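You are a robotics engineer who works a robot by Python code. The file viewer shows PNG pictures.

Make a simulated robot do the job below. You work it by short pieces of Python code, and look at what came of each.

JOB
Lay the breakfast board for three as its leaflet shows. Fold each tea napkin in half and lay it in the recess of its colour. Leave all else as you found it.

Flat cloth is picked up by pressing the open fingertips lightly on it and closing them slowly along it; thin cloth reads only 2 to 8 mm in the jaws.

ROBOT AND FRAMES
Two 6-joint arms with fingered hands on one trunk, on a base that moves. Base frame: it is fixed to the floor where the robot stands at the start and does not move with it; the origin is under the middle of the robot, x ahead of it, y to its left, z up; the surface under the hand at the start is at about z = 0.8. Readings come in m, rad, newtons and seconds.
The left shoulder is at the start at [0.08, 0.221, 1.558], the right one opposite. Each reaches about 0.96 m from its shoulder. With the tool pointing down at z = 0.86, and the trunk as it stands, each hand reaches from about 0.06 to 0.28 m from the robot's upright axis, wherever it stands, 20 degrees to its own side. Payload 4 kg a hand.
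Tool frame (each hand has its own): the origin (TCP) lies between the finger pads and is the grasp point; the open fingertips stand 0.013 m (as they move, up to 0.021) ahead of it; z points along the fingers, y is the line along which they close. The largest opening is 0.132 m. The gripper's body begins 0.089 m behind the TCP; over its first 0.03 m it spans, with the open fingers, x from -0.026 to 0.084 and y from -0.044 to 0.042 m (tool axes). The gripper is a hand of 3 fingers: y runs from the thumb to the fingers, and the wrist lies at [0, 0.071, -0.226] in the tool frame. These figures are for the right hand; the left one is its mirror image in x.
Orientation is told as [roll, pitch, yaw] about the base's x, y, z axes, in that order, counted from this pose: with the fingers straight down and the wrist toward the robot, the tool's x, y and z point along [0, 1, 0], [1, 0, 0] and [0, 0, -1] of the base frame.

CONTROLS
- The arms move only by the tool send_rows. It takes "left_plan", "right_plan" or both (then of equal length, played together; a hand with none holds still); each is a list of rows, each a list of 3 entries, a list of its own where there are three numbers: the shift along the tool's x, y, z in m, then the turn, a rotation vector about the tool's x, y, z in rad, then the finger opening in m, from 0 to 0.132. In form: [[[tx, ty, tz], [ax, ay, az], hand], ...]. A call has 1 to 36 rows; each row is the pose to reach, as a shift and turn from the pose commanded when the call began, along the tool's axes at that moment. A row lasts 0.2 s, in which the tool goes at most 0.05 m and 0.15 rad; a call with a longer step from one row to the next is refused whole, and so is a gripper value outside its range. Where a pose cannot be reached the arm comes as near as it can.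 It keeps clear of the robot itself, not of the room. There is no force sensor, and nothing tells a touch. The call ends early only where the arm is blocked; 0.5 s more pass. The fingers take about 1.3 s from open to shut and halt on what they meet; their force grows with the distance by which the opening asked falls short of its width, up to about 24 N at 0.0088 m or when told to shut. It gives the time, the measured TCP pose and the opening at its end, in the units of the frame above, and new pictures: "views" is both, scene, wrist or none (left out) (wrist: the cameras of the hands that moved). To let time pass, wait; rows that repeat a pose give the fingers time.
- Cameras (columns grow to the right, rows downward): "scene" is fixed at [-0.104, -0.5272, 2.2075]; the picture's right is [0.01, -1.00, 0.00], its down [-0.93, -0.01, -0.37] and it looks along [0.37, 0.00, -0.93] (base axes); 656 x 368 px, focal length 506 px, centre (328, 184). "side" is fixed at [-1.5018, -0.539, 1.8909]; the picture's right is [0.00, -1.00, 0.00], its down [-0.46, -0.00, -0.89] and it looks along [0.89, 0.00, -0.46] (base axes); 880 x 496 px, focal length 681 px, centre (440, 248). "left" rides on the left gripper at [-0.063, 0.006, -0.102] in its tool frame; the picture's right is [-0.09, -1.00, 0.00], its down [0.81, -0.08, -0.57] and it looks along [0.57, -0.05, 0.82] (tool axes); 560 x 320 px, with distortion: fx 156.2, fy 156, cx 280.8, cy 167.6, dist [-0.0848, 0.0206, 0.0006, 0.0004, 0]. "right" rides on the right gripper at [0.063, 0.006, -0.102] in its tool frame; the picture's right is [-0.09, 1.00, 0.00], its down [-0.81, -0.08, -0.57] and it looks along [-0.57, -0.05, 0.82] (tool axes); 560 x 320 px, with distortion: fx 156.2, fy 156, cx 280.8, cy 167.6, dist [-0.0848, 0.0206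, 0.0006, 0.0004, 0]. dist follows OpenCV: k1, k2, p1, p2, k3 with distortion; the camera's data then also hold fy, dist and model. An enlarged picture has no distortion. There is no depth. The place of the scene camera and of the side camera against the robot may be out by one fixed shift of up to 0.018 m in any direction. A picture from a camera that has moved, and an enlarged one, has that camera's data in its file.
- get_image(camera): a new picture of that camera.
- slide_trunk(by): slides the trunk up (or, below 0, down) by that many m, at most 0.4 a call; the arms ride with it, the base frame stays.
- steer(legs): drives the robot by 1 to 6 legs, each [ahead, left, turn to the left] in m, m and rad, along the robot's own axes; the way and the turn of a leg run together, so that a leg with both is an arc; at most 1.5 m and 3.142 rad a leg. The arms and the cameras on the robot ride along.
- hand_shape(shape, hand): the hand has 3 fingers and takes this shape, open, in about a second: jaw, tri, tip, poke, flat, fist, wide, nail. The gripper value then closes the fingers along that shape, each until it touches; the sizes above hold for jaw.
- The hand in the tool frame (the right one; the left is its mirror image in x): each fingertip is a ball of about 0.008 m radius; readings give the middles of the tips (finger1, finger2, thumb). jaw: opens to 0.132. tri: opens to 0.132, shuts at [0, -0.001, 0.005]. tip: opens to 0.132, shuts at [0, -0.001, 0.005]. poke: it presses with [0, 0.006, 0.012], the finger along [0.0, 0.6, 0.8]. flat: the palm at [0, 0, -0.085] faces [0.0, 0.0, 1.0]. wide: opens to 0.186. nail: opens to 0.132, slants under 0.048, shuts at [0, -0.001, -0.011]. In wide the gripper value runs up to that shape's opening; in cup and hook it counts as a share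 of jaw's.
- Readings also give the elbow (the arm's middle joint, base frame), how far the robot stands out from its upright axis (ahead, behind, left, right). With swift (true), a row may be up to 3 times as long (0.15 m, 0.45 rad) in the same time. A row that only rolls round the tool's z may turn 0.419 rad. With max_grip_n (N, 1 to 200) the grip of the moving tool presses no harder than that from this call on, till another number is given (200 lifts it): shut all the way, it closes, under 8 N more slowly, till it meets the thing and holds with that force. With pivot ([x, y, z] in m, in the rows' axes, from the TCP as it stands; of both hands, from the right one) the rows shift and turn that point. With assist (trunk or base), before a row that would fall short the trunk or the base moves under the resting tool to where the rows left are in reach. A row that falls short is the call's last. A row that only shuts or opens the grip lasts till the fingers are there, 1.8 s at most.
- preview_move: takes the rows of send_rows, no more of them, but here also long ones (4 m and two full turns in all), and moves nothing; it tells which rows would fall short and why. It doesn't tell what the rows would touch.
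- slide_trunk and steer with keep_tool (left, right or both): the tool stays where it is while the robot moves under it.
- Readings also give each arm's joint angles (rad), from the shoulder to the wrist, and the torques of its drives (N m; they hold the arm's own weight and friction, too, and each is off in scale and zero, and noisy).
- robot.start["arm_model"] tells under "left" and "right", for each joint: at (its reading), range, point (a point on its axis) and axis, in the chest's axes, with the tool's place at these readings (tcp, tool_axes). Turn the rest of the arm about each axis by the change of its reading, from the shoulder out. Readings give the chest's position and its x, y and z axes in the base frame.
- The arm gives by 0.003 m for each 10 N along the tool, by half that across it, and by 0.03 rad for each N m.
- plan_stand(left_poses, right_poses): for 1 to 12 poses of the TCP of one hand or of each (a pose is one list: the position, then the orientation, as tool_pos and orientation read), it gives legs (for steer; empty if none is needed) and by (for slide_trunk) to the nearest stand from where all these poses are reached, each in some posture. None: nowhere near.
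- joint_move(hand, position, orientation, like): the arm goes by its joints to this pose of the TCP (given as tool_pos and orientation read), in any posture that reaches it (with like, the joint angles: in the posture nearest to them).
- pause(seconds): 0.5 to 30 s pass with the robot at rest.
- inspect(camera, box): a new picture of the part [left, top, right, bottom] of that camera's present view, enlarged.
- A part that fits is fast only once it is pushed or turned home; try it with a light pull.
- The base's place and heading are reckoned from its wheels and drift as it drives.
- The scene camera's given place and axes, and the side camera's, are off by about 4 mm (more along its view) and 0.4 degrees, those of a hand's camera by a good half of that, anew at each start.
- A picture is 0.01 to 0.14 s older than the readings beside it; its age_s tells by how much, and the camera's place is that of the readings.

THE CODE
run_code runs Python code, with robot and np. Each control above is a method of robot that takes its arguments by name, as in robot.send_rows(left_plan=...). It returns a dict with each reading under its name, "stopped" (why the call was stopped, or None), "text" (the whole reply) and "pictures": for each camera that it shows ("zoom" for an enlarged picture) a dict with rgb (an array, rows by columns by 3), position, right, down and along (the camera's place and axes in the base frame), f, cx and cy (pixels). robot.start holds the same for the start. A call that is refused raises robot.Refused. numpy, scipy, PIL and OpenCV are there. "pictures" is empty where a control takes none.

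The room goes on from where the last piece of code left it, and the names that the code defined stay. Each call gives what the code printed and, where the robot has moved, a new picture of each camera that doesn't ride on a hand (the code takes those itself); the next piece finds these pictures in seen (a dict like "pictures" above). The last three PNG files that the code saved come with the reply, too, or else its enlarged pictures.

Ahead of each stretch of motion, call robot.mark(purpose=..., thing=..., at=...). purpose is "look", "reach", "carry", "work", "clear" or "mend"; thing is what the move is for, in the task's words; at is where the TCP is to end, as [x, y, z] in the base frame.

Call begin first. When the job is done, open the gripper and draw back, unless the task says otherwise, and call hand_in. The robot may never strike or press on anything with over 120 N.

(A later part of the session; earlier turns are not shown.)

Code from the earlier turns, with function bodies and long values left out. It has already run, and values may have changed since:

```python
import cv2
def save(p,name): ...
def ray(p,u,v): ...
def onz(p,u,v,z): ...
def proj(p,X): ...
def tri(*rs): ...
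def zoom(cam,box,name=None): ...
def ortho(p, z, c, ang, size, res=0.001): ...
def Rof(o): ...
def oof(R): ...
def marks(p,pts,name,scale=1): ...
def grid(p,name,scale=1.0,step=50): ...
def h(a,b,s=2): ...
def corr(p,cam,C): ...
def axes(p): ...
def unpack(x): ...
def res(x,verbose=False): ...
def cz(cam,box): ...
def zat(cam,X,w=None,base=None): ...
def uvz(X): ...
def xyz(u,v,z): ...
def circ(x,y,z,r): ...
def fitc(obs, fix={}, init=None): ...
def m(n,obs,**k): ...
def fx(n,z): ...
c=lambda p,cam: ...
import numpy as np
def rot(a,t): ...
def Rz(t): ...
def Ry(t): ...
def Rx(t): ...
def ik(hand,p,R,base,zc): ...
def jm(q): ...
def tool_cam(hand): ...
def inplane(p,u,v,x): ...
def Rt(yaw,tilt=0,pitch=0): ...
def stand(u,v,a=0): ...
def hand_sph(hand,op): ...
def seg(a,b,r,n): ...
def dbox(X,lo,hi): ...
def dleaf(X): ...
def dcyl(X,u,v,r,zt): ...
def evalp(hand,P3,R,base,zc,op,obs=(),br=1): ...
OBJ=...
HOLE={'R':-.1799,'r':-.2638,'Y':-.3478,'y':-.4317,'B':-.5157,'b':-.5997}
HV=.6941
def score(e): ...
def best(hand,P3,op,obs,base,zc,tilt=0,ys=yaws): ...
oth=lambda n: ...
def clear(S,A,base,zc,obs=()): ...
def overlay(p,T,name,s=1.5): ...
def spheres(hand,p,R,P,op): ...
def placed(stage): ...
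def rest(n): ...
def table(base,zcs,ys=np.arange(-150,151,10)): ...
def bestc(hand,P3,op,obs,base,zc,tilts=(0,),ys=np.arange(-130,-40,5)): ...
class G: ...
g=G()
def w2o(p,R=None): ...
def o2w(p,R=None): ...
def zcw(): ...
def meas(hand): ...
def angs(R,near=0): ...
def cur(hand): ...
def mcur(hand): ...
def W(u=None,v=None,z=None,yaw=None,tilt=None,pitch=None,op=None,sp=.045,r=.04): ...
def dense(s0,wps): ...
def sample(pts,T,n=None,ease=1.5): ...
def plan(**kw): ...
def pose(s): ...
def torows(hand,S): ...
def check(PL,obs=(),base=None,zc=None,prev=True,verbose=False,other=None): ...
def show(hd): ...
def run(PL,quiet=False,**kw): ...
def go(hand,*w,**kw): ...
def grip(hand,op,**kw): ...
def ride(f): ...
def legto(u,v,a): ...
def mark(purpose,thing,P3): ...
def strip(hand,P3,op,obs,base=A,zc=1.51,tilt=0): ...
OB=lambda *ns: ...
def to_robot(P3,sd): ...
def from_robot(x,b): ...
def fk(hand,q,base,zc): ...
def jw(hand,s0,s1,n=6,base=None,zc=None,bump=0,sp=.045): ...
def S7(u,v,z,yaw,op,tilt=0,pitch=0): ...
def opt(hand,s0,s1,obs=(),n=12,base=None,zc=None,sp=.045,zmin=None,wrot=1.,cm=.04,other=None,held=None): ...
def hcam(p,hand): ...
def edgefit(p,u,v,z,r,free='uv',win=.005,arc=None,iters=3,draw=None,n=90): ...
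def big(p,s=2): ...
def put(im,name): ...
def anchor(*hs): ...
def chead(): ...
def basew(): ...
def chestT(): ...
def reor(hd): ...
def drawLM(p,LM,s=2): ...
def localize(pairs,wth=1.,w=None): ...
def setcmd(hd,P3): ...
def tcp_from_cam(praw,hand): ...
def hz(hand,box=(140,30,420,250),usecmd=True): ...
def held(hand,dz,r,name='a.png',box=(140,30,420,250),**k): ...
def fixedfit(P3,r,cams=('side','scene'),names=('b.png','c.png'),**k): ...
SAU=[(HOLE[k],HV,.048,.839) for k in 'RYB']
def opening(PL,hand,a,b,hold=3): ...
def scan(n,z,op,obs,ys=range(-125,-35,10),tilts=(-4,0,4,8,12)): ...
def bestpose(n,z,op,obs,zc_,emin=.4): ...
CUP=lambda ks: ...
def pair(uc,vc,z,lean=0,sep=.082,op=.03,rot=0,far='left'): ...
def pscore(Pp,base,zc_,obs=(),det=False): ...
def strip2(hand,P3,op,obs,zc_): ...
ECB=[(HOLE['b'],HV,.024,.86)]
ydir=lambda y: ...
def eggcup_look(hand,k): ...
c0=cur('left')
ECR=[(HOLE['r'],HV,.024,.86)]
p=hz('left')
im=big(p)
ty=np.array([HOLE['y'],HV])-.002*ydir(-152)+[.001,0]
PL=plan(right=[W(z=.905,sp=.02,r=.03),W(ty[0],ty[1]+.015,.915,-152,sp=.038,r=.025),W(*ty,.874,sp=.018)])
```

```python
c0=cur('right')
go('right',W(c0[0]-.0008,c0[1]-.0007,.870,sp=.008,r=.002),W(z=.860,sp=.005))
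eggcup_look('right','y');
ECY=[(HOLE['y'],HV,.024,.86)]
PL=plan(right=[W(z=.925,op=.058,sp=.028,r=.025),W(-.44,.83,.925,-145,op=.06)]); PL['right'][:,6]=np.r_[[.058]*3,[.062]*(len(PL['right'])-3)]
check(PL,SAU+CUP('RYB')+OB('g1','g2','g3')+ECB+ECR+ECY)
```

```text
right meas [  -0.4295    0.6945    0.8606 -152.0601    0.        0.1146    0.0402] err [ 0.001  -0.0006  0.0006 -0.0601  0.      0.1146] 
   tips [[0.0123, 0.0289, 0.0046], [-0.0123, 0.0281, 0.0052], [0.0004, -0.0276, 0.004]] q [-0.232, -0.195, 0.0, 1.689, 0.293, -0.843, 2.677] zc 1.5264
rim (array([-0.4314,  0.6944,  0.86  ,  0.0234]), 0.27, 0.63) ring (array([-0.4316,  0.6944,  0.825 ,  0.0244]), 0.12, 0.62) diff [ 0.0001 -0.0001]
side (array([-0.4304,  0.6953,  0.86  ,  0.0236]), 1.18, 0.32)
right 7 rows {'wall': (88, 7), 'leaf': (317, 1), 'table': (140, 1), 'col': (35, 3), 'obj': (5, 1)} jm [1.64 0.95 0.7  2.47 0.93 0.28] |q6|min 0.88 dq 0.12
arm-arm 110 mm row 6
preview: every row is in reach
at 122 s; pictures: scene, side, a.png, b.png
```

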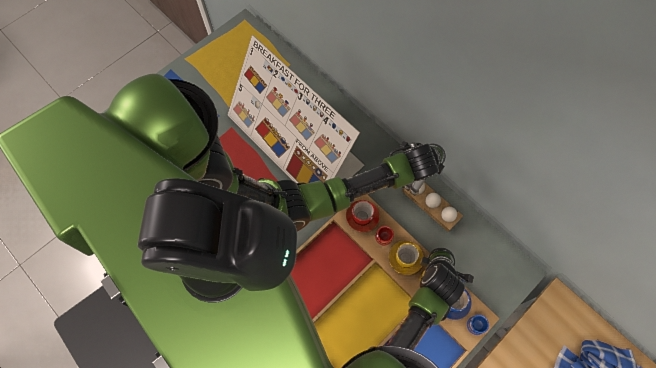

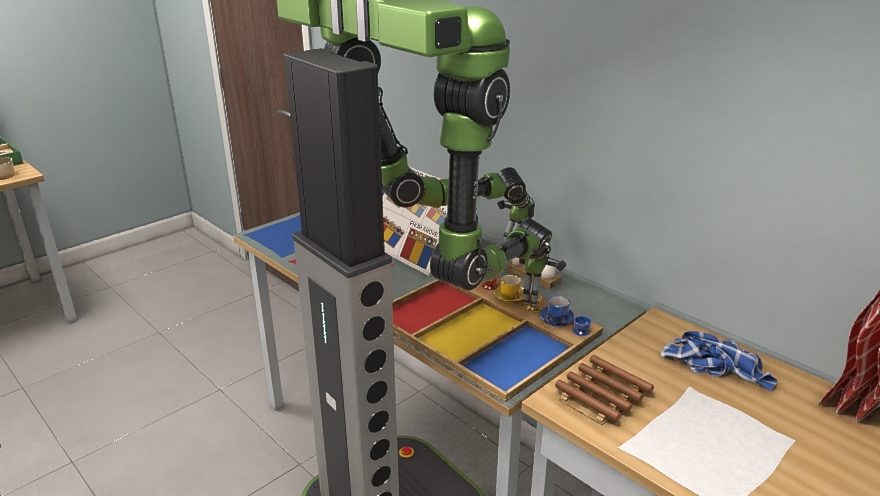

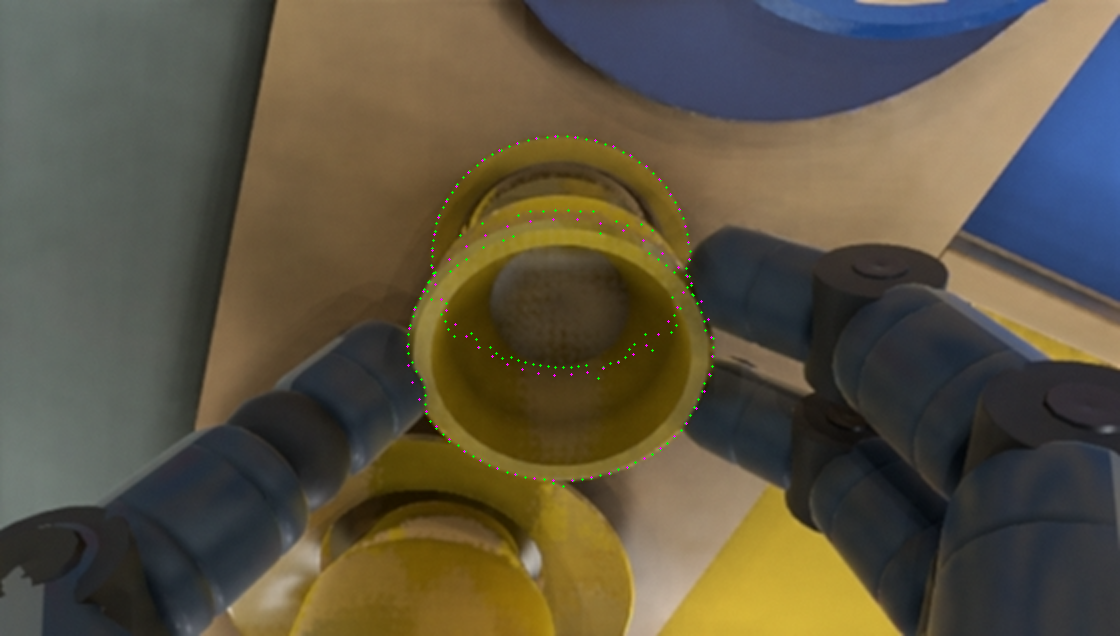

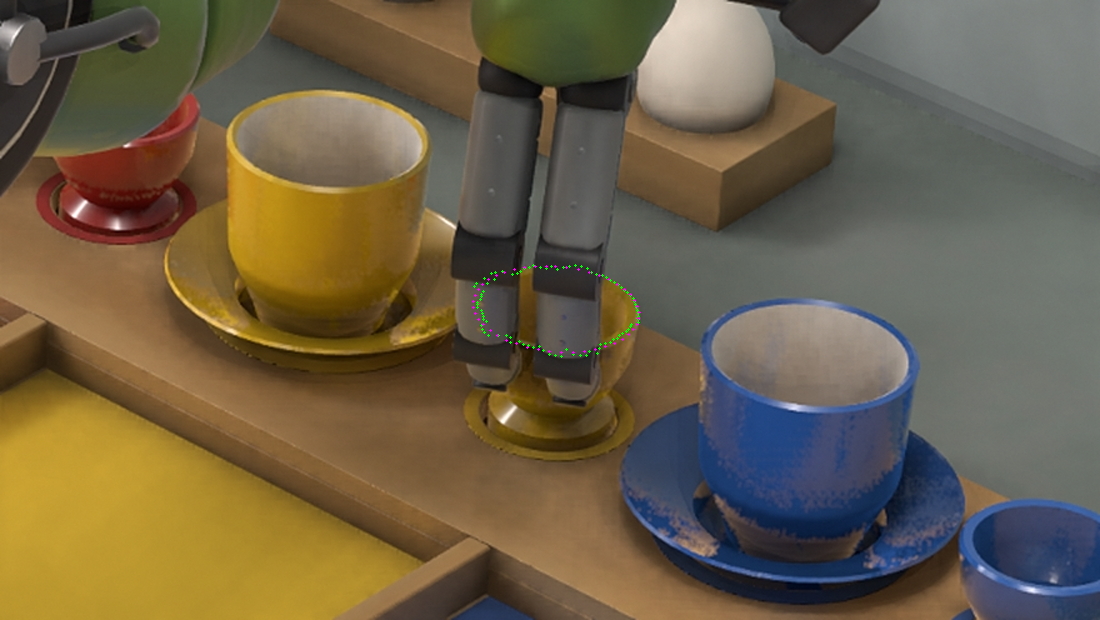

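```python
mark('clear','yellow egg cup',(-.44,.83,.925))
grip('right',.058,quiet=True)
run(PL)
o=fixedfit((HOLE['y'],HV,.8595),.0236,win=.002,cams=('side',),names=('c.png',))
mark('reach','egg',(*OBJ['g1'][:2],.839))
go('left',W(OBJ['g1'][0],.873,.8395,op=.06,sp=.018))
grip('left',.025,max_grip_n=5)
grid(hz('left',(200,90,360,210)),'a.png',1.6)
grid(zat('side',xyz(*OBJ['g1'][:2],.85),110),'b.png',1.25)
```

```text
right meas [  -0.439     0.8295    0.9251 -145.013    -0.2292   -0.0573    0.0613] err [ 0.001  -0.0005  0.0001 -0.013  -0.2292 -0.0573] 
   tips [[0.0114, 0.0379, 0.0049], [-0.0115, 0.0392, 0.005], [-0.0001, -0.04, 0.0042]] q [-0.147, 0.154, 0.0, 1.499, 0.398, -1.066, 2.505] zc 1.5275
side (array([-0.4315,  0.6933,  0.8595,  0.0236]), 0.26, 0.68)
left meas [  -0.2295    0.8738    0.8398 -174.9211   -0.2865    0.        0.0593] err [-0.0008  0.0008  0.0003  0.0789 -0.2865 -0.    ] 
   tips [[-0.0118, 0.0385, 0.0054], [0.0121, 0.0373, 0.0047], [0.0002, -0.0387, 0.0037]] q [-0.288, 0.274, 0.0, 1.082, -0.436, -0.759, -2.454] zc 1.5275
left meas [  -0.2296    0.8742    0.8398 -174.9208   -0.1719    0.1146    0.0363] err [-0.0009  0.0012  0.0003  0.0792 -0.1719  0.1146] 
   tips [[-0.0124, 0.0271, 0.0046], [0.0125, 0.0259, 0.0044], [-0.0004, -0.0269, 0.0038]] q [-0.288, 0.274, 0.0, 1.082, -0.436, -0.757, -2.454] zc 1.5275
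at 129 s; pictures: scene, side, c.png, a.png, b.png
```

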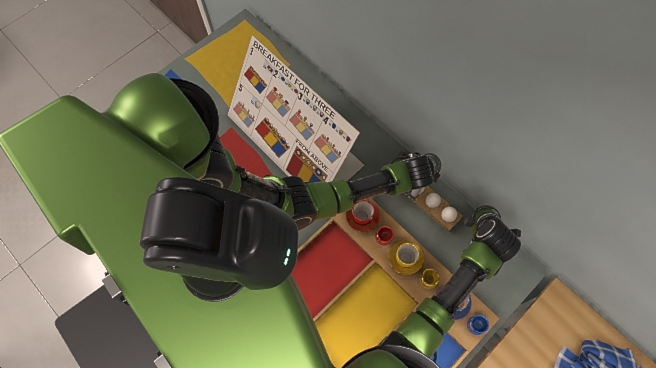

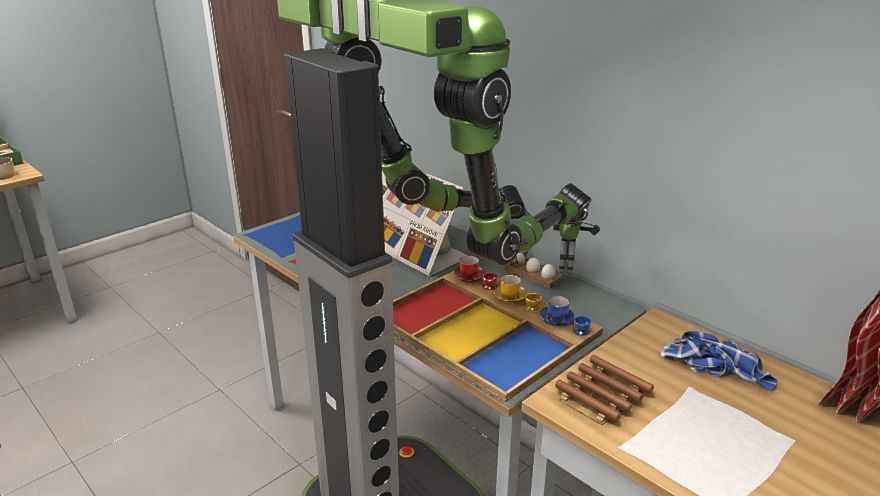

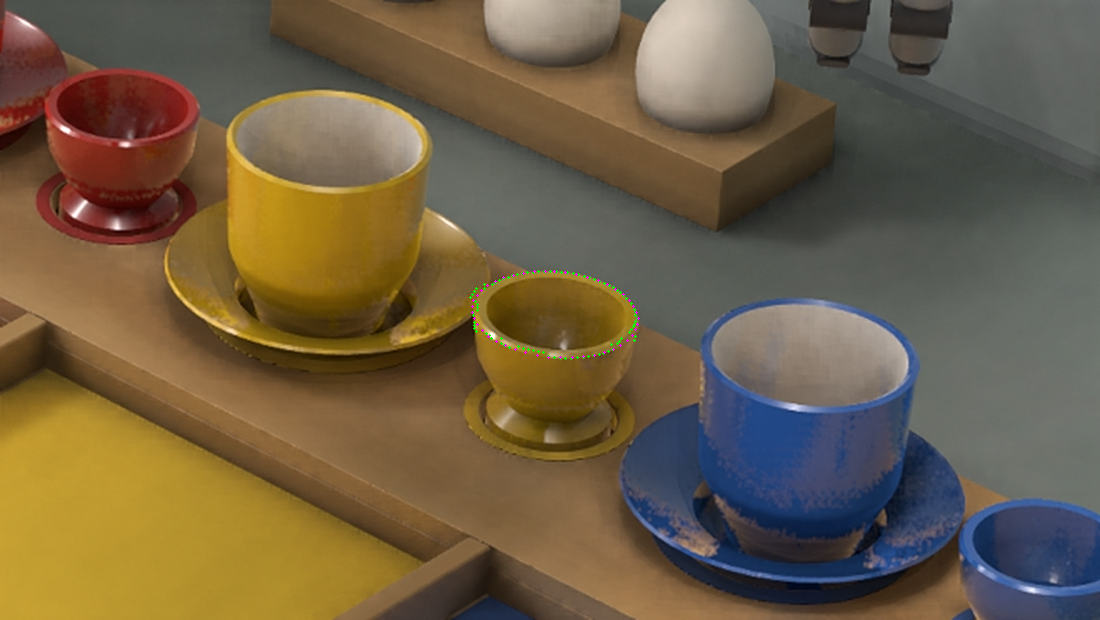

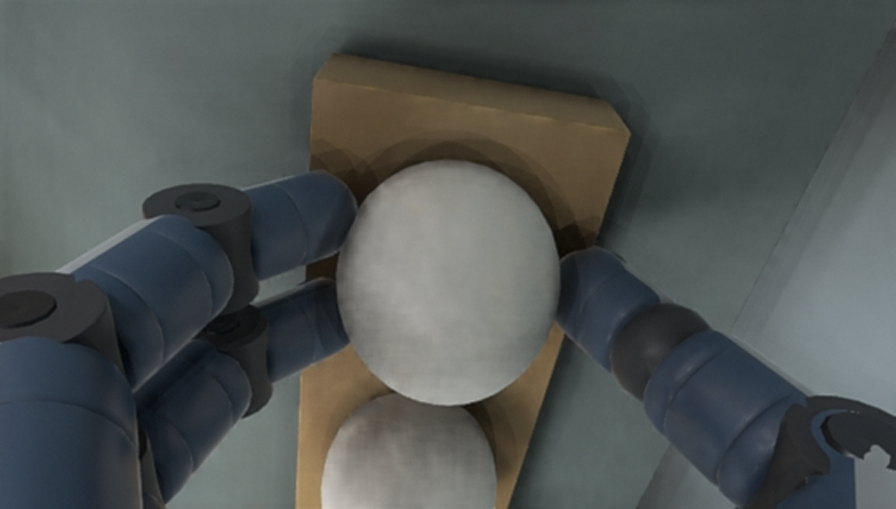

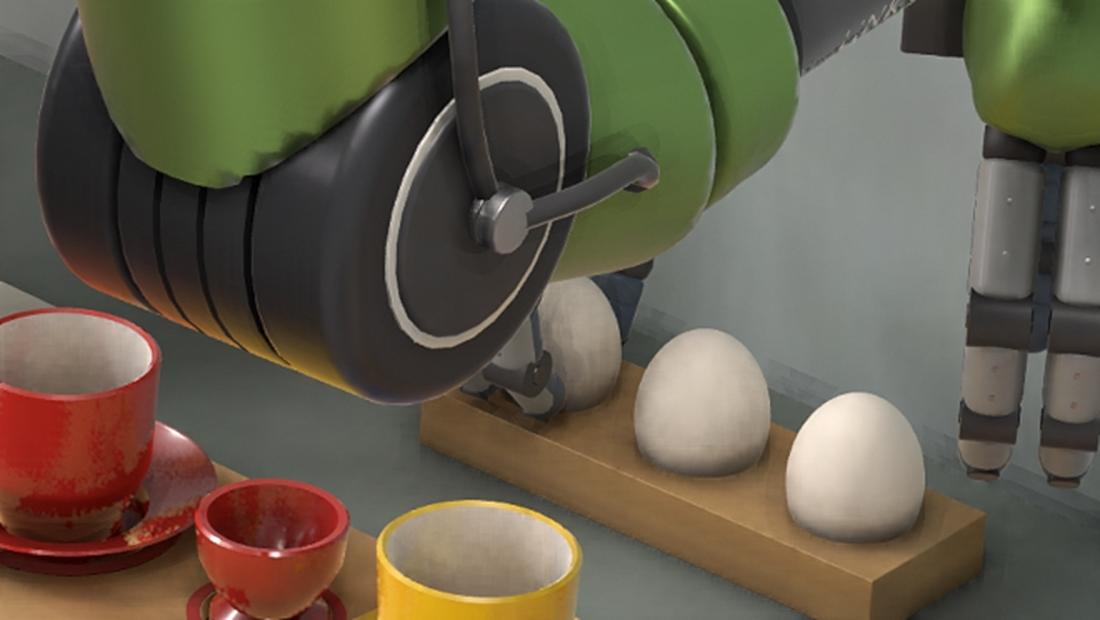

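```python
PL=plan(left=[W(z=.905,sp=.014,r=.025),W(-.262,.708,.922,-178,sp=.035,r=.02),W(-.2637,.695,.897,sp=.015)])
check(PL,SAU+CUP('RYB')+OB('g2','g3')+ECB+ECR+ECY,prev=True)
mark('carry','egg',(HOLE['r'],HV,.875))
run(PL)
p=hz('left',(200,90,360,210)); im=big(p,1.6); print(edgefit(p,-.265,.6933,.8595,.0234,draw=im,win=.002)); put(im,'a.png')
grid(zat('side',xyz(HOLE['r'],HV,.87),110),'b.png',1.25)
```

```text
left 12 rows {'wall': (57, 1), 'leaf': (93, 7), 'table': (129, 1), 'col': (40, 9), 'obj': (20, 1)} jm [1.3  0.99 0.77 2.38 0.89 0.43] |q6|min 0.78 dq 0.12
arm-arm 87 mm row 7
preview: every row is in reach
left meas [  -0.264     0.696     0.8969 -177.901     0.0573    0.4584    0.0363] err [-0.0003  0.001  -0.0001  0.099   0.0573  0.4584] 
   tips [[-0.0124, 0.0271, 0.0046], [0.0125, 0.0259, 0.0044], [-0.0004, -0.0269, 0.0038]] q [-0.581, -0.154, 0.0, 1.754, -0.496, -1.077, -2.318] zc 1.5266
(array([-0.2658,  0.6923,  0.8595,  0.0234]), 0.87, 0.44)
at 132 s; pictures: scene, side, a.png, b.png
```

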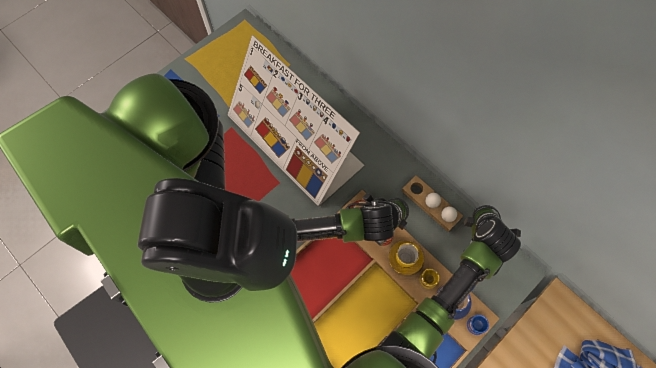

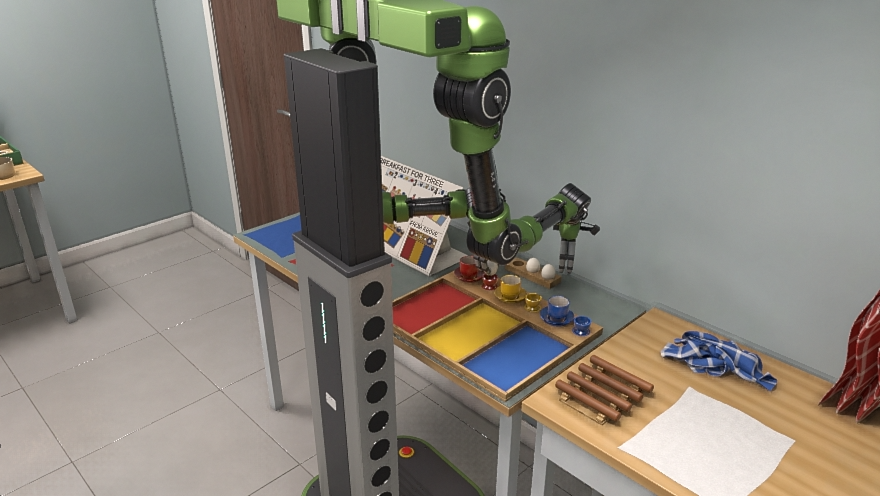

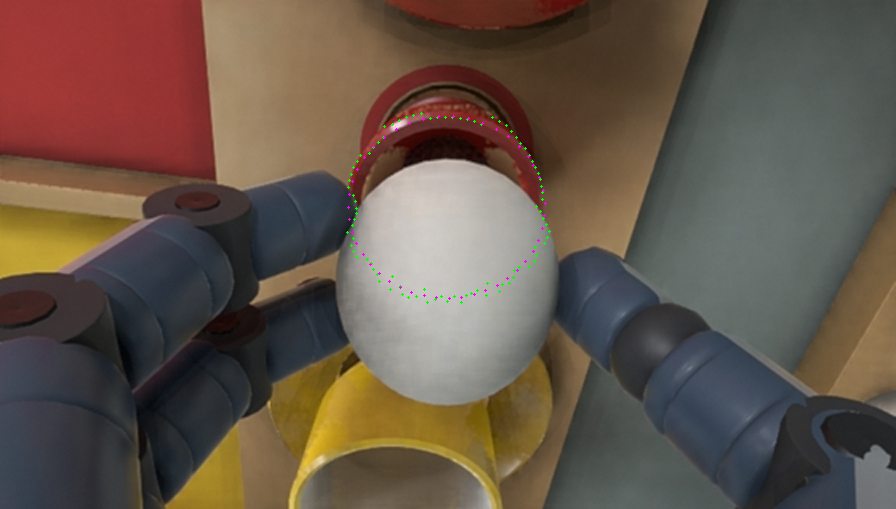

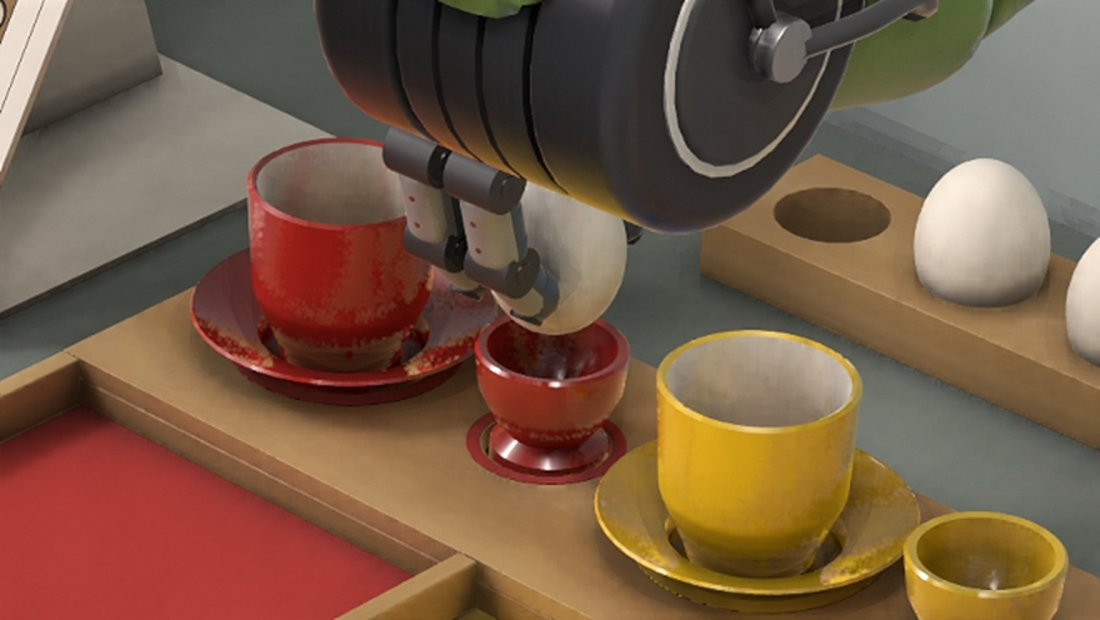

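```python
ps=zat('side',xyz(HOLE['r'],HV,.87),110); print([ (z,(proj(ps,xyz(-.2648,.6937,z))*1.25).round(1)) for z in (.897,.892,.87)], ps['f']*1.25/((xyz(-.2648,.6937,.89)-ps['position'])@ps['along']))
go('left',W(-.2640,.6947,.8755,sp=.006))
grid(hz('left',(200,90,360,210)),'a.png',1.6)
grid(zat('side',xyz(HOLE['r'],HV,.87),110),'b.png',1.25)
```

```text
[(0.897, array([556.5, 237.8])), (0.892, array([555.9, 252.4])), (0.87, array([553.3, 316.3]))] 3331.505121246632
left meas [  -0.2642    0.6955    0.8733 -177.9003   -0.0573    0.1719    0.0365] err [-0.0002  0.0008 -0.0022  0.0997 -0.0573  0.1719] 
   tips [[-0.0124, 0.0271, 0.0046], [0.0125, 0.0259, 0.0044], [-0.0004, -0.0269, 0.0038]] q [-0.583, -0.148, 0.0, 1.684, -0.511, -1.026, -2.285] zc 1.5267
at 133 s; pictures: scene, side, a.png, b.png
```

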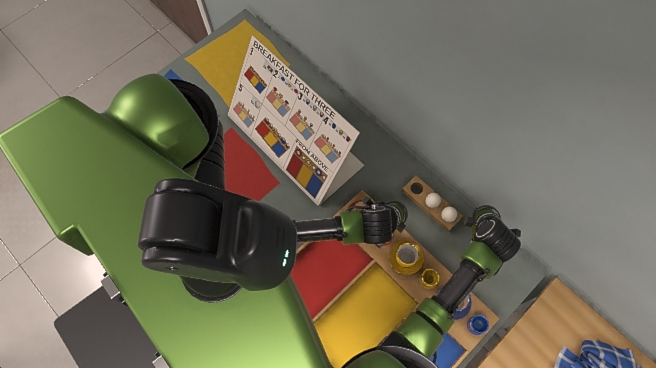

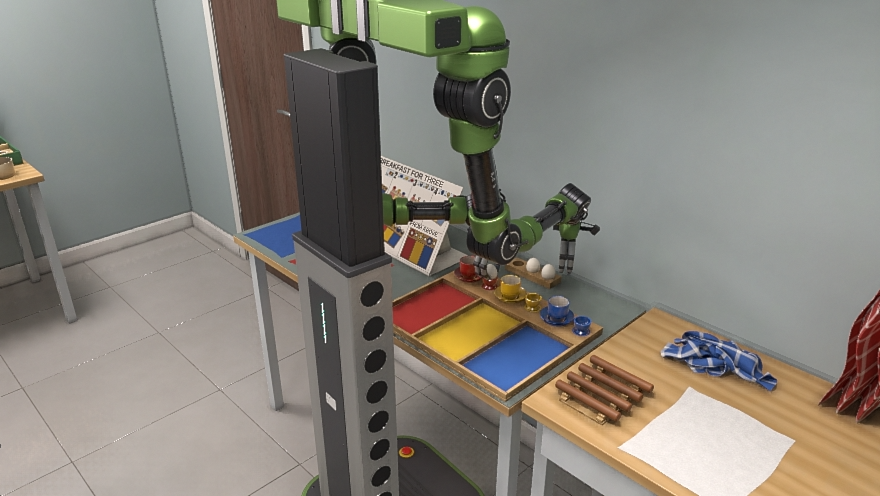

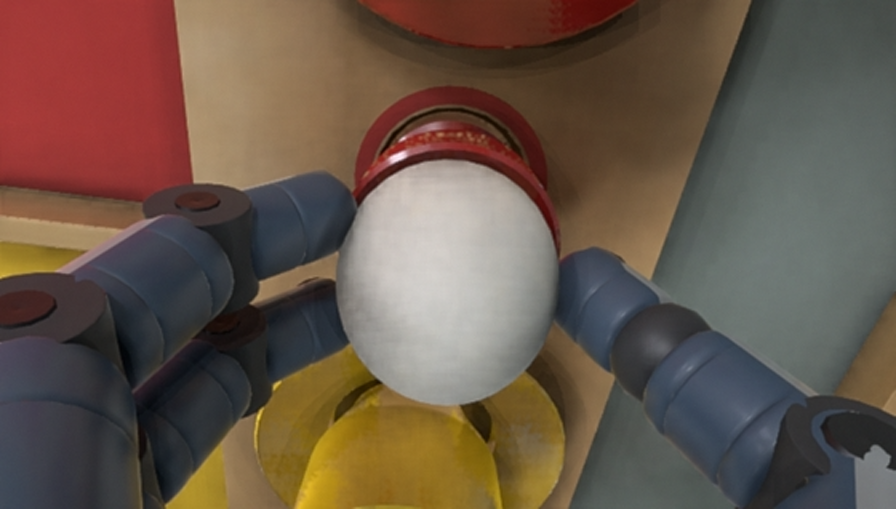

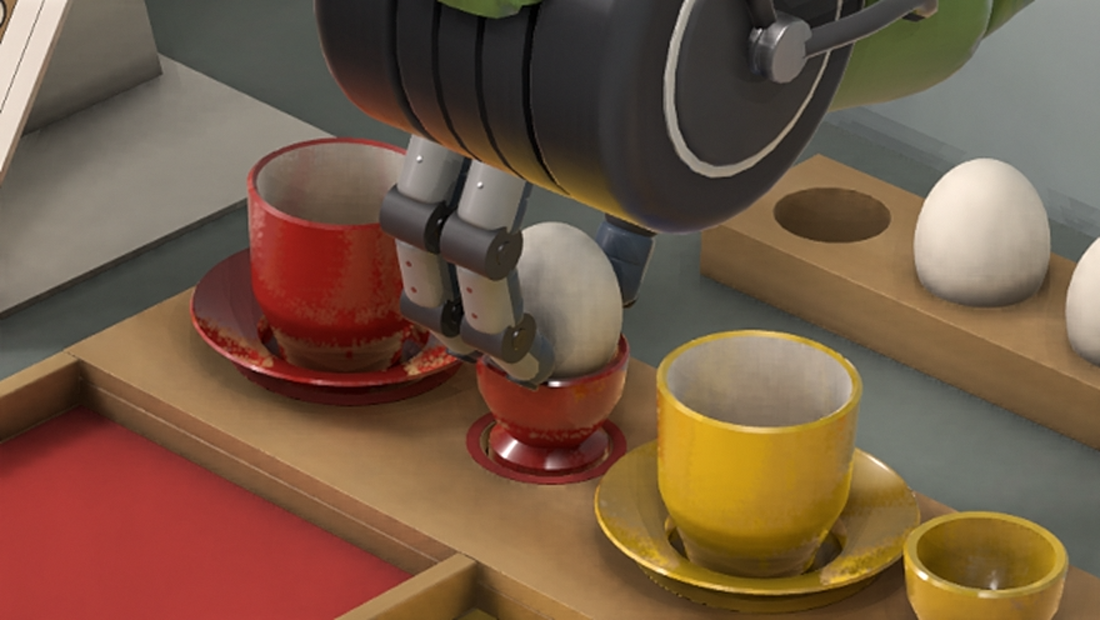

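```python
EG=lambda ks:[(HOLE[k],HV,.022,.903) for k in ks]
PL=plan(left=[W(z=.945,op=.058,sp=.028,r=.025),W(-.20,.83,.935,-175)],right=[W(OBJ['g3'][0]-.01,OBJ['g3'][1]-.004,.92,-147,r=.02),W(*OBJ['g3'][:2],.893,sp=.02)])
PL['left'][:,6]=.058; PL['right'][:,6]=.061
check(PL,SAU+CUP('RYB')+OB('g2','g3')+ECB+ECR+ECY+EG('r'))
mark('clear','egg',(-.20,.83,.935))
grip('left',.058,quiet=True)
mark('reach','egg',(*OBJ['g3'][:2],.839))
run(PL)
p=hz('right'); im=big(p)
for n in ['g2','g3']:
    for q in proj(p,circ(*xyz(*OBJ[n][:2],0)[:2],.835,.0218))[::5]: cv2.circle(im,(int(q[0]*2),int(q[1]*2)),1,(255,0,255),-1)
put(im,'a.png')
grid(zat('side',xyz(HOLE['r'],HV,.87),110),'b.png',1.25)
```

```text
left 7 rows {'wall': (92, 7), 'leaf': (56, 7), 'table': (169, 1), 'col': (41, 4), 'obj': (6, 1)} jm [1.3  0.99 0.69 2.37 0.82 0.35] |q6|min 1.06 dq 0.10
right 7 rows {'wall': (46, 7), 'leaf': (246, 7), 'table': (164, 7), 'col': (99, 1), 'obj': (17, 7)} jm [1.54 1.32 1.09 2.48 0.95 0.31] |q6|min 0.85 dq 0.07
arm-arm 49 mm row 6
preview: every row is in reach
left meas [  -0.2017    0.8298    0.9362 -175.2076   -0.2865    0.        0.0576] err [-0.0017 -0.0002  0.0012 -0.2076 -0.2865 -0.    ] 
   tips [[-0.0121, 0.0364, 0.0043], [0.0129, 0.036, 0.0052], [0.0005, -0.0381, 0.0043]] q [-0.262, 0.08, 0.0, 1.62, -0.312, -1.068, -2.649] zc 1.5258
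right meas [  -0.3488    0.8741    0.8922 -146.9612   -0.0573   -0.4011    0.0613] err [-0.0004  0.0001 -0.0008  0.0388 -0.0573 -0.4011] 
   tips [[0.0114, 0.0379, 0.0049], [-0.0115, 0.0392, 0.005], [-0.0001, -0.04, 0.0042]] q [-0.333, 0.333, 0.0, 1.162, 0.278, -0.846, 2.698] zc 1.5258
at 136 s; pictures: scene, side, a.png, b.png
```

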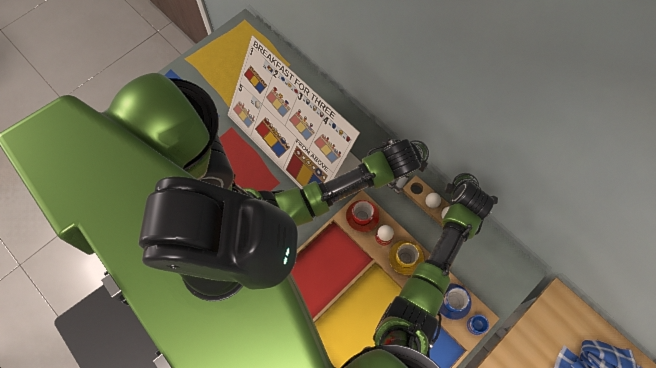

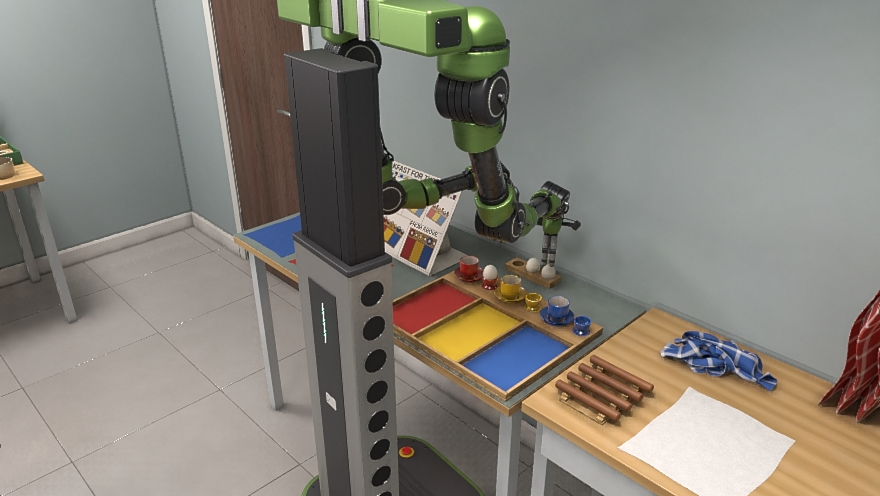

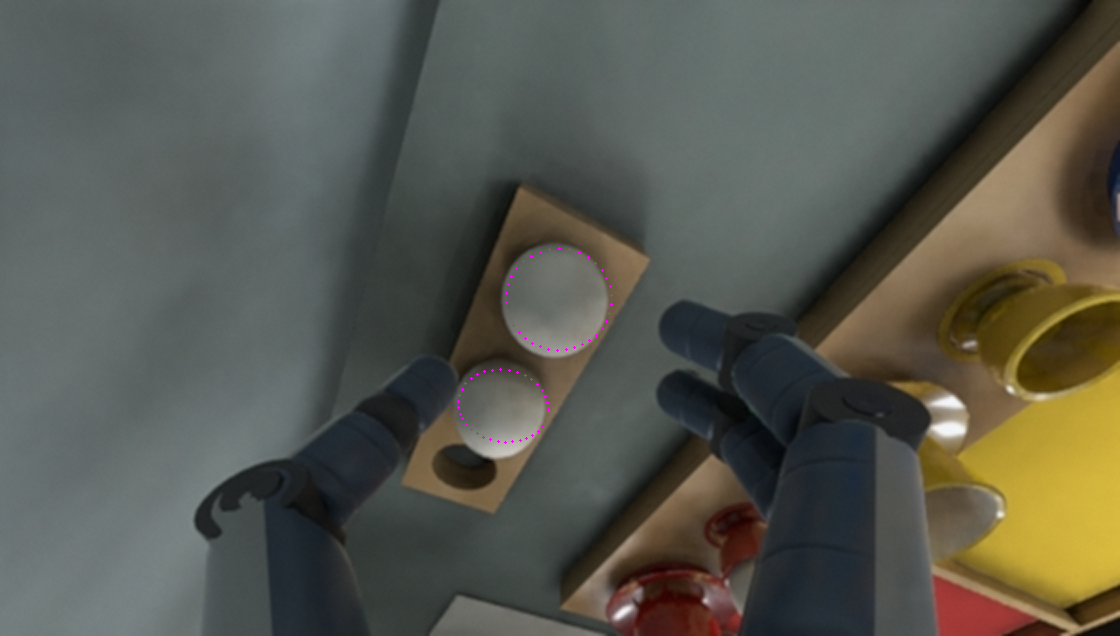

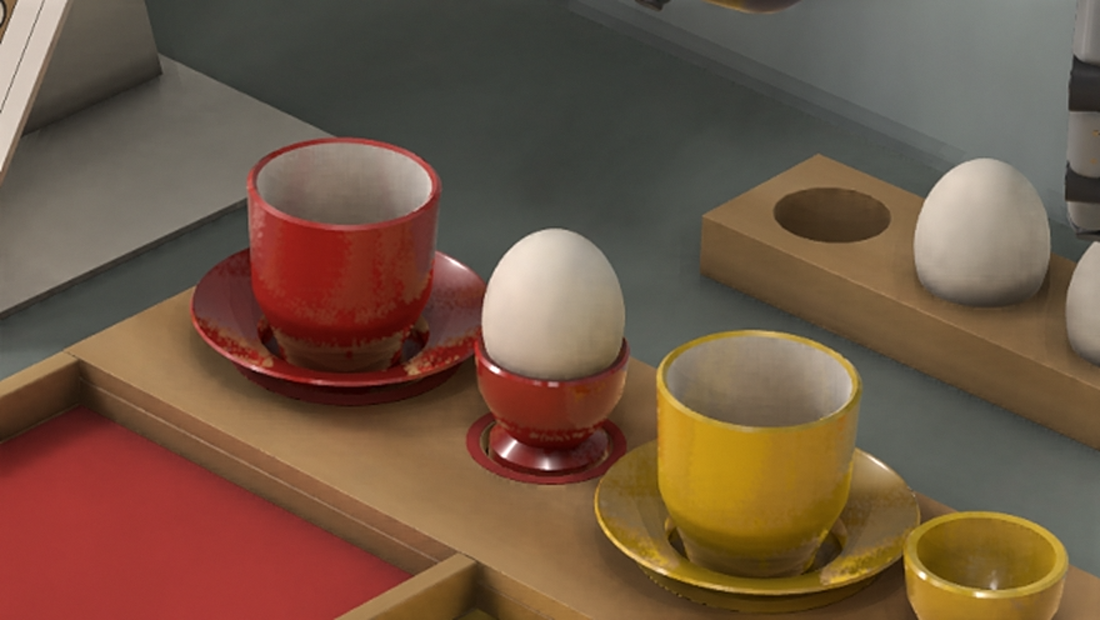

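```python
tg=np.array(OBJ['g3'][:2])-.0028*ydir(-147)
PL=plan(right=[W(*tg,.840,op=.061,sp=.018)]); check(PL,OB('g2'),prev=False); run(PL)
grip('right',.025,max_grip_n=5)
assert .031<g.st['right_opening']<.045
grid(hz('right',(200,90,360,210)),'c.png',1.2)
tb=np.array([-.6004,.6941])-.002*ydir(-150)
PL=plan(right=[W(z=.905,sp=.014,r=.025),W(-.53,.775,.932,-150,sp=.04,r=.05),W(tb[0]+.004,tb[1]+.008,.925,-150,sp=.03,r=.02),W(*tb,.897,sp=.015)])
n=len(PL['right']); k=6
pts,T=dense(cur('left'),[W(OBJ['g2'][0]+.008,OBJ['g2'][1]-.003,.922,-176,r=.02),W(*OBJ['g2'][:2],.894,op=.06,sp=.02)])
PL['left']=np.vstack([[cur('left')]*k,sample(pts,T,n-k)]); PL['left'][:,6]=.058
check(PL,SAU+CUP('RYB')+OB('g2')+ECB+ECR+ECY+EG('r'))
mark('carry','egg',(HOLE['b'],HV,.875))
run(PL)
p=hz('right',(200,90,360,210)); im=big(p,1.6); print(edgefit(p,-.6004,.6941,.8595,.0234,draw=im,win=.002)); put(im,'a.png')
ps=zat('side',xyz(HOLE['b'],HV,.87),110); im=big(ps,1.25)
for z in (.892,.87): q=proj(ps,xyz(-.6004,.6941,z))*1.25; cv2.drawMarker(im,(int(q[0]),int(q[1])),(0,255,0),cv2.MARKER_CROSS,9,1)
put(im,'b.png')
```

```text
right 5 rows {'wall': (43, 5), 'leaf': (247, 1), 'table': (109, 5), 'col': (115, 1), 'obj': (19, 4)} jm [1.54 1.49 0.88 2.52 1.17 0.32] |q6|min 0.67 dq 0.07
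arm-arm 53 mm row 1
right meas [  -0.3472    0.8774    0.8396 -147.0181    0.       -0.3438    0.0613] err [-0.0004  0.0011 -0.0004 -0.0181  0.     -0.3438] 
   tips [[0.0114, 0.0379, 0.0049], [-0.0115, 0.0392, 0.005], [-0.0001, -0.04, 0.0042]] q [-0.335, 0.4, 0.0, 0.899, 0.34, -0.658, 2.613] zc 1.5258
right meas [  -0.3475    0.8772    0.8394 -147.0181    0.       -0.3438    0.0365] err [-0.0006  0.0008 -0.0006 -0.0181  0.     -0.3438] 
   tips [[0.0112, 0.0273, 0.0059], [-0.0118, 0.0263, 0.005], [0.0001, -0.0272, 0.0039]] q [-0.335, 0.4, 0.0, 0.899, 0.34, -0.658, 2.613] zc 1.5257
left 16 rows {'wall': (49, 16), 'leaf': (56, 1), 'table': (179, 16), 'col': (79, 1), 'obj': (17, 16)} jm [1.47 1.23 0.94 2.43 0.93 0.35] |q6|min 0.94 dq 0.06
right 16 rows {'wall': (43, 1), 'leaf': (247, 4), 'table': (114, 1), 'col': (37, 16), 'obj': (18, 1)} jm [1.54 1.01 0.76 2.28 0.76 0.31] |q6|min 0.69 dq 0.12
arm-arm 54 mm row 5
preview: every row is in reach
right meas [  -0.5994    0.6959    0.8964 -150.2266   -0.0573    0.0573    0.0369] err [ 0.      0.0001 -0.0006 -0.2266 -0.0573  0.0573] 
   tips [[0.0121, 0.0271, 0.0062], [-0.0118, 0.0263, 0.005], [0.0001, -0.0272, 0.0039]] q [0.312, -0.145, 0.0, 1.747, 0.581, -1.196, 2.121] zc 1.5267
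left meas [  -0.2906    0.8735    0.893  -175.6085   -0.1719    0.0573    0.0576] err [-0.0023  0.0005 -0.001   0.3915 -0.1719  0.0573] 
   tips [[-0.0121, 0.0364, 0.0043], [0.0129, 0.036, 0.0052], [0.0005, -0.0381, 0.0043]] q [-0.4, 0.309, 0.0, 1.196, -0.443, -0.934, -2.421] zc 1.5267
(array([-0.6009,  0.695 ,  0.8595,  0.0234]), 0.83, 0.43)
at 143 s; pictures: scene, side, c.png, a.png, b.png
```

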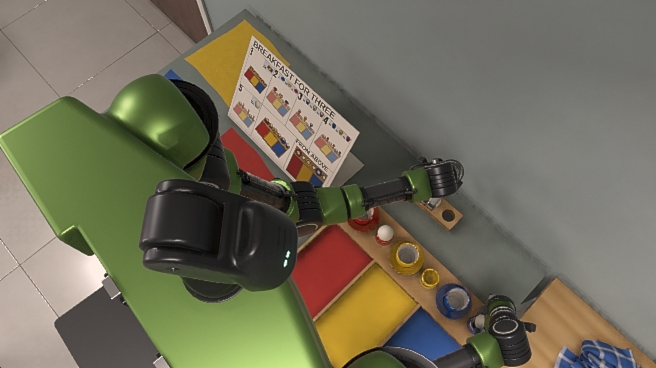

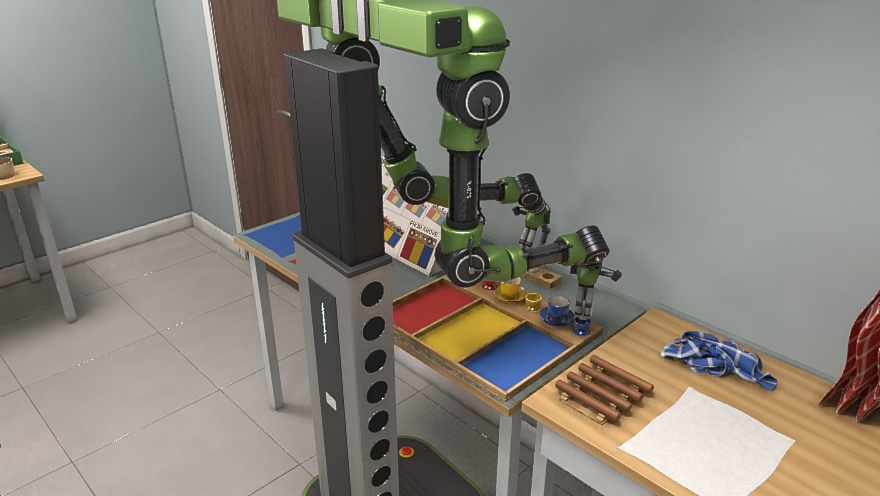

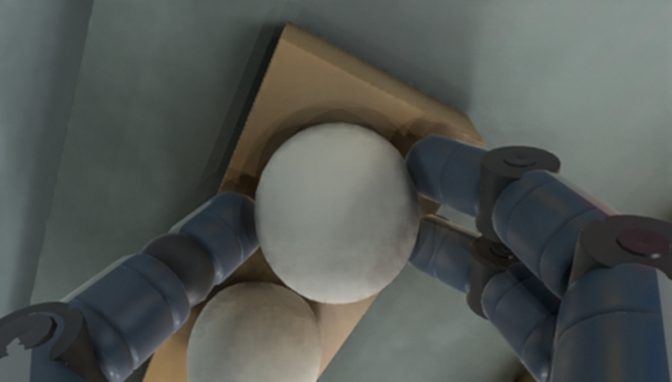

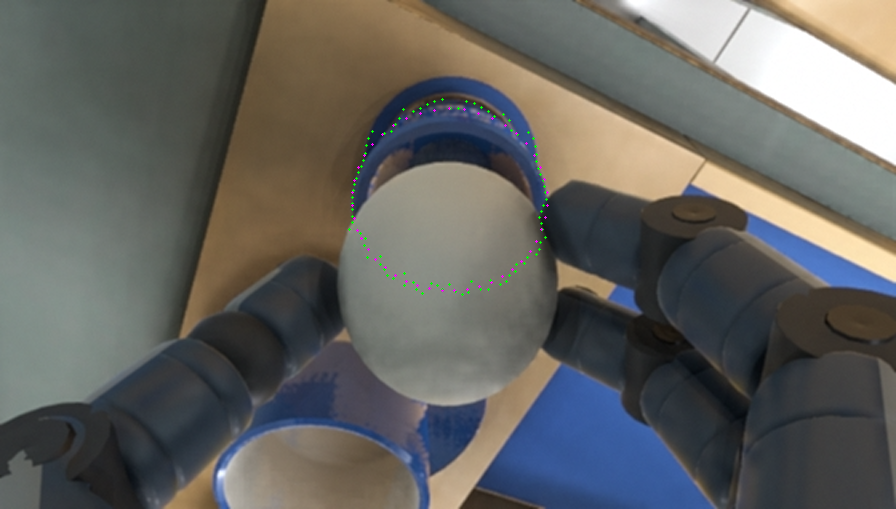

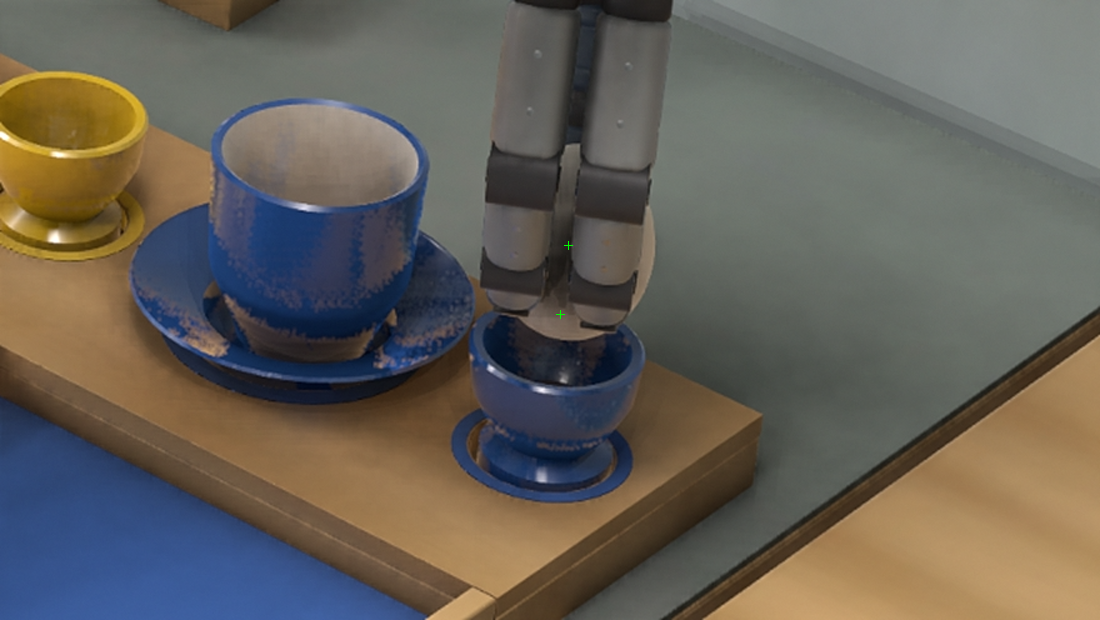

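```python
c0=cur('right')
go('right',W(c0[0]+.0008,c0[1]-.001,.886,sp=.008,r=.003),W(z=.8748,sp=.005))
grid(zat('side',xyz(HOLE['b'],HV,.87),110),'c.png',1)
PL=plan(right=[W(z=.95,op=.058,sp=.028,r=.03),W(-.63,.62,.965,-135)]); PL['right'][:,6]=.058
check(PL,SAU+CUP('RYB')+ECB+ECR+ECY+EG('rb'))
mark('clear','egg',(-.63,.62,.965))
grip('right',.058,quiet=True)
run(PL)
grid(zat('side',xyz(HOLE['b'],HV,.87),110),'b.png',1)
p=hz('left'); im=big(p)
for n in ['g2']:
    for q in proj(p,circ(*xyz(*OBJ[n][:2],0)[:2],.835,.0218))[::5]: cv2.circle(im,(int(q[0]*2),int(q[1]*2)),1,(255,0,255),-1)
put(im,'a.png'); show('left')
```

```text
right meas [  -0.5982    0.6934    0.8756 -150.2266   -0.0573    0.0573    0.0369] err [ 0.0004 -0.0014  0.0008 -0.2266 -0.0573  0.0573] 
   tips [[0.0121, 0.0271, 0.0062], [-0.0118, 0.0263, 0.005], [0.0001, -0.0272, 0.0039]] q [0.311, -0.143, 0.0, 1.684, 0.595, -1.145, 2.086] zc 1.5267
right 6 rows {'wall': (228, 1), 'leaf': (486, 1), 'table': (142, 1), 'col': (11, 6), 'obj': (6, 1)} jm [1.33 0.92 0.54 2.17 0.36 0.83] |q6|min 1.17 dq 0.17
arm-arm 230 mm row 3
preview: every row is in reach
right meas [  -0.6301    0.6201    0.9657 -135.1579    0.0573    0.0573    0.057 ] err [-0.0001  0.0001  0.0007 -0.1579  0.0573  0.0573] 
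   tips [[0.0126, 0.0374, 0.0059], [-0.0128, 0.0356, 0.0052], [-0.0004, -0.0385, 0.0033]] q [0.543, -0.232, 0.0, 2.028, 0.689, -1.637, 1.836] zc 1.5267
left meas [  -0.2905    0.8737    0.8928 -175.6089   -0.1719   -0.0573    0.0576] err [-0.0022  0.0007 -0.0012  0.3911 -0.1719 -0.0573] 
   tips [[-0.0121, 0.0364, 0.0043], [0.0129, 0.036, 0.0052], [0.0005, -0.0381, 0.0043]] q [-0.4, 0.311, 0.0, 1.194, -0.443, -0.932, -2.421] zc 1.5267
at 147 s; pictures: scene, side, c.png, b.png, a.png
```

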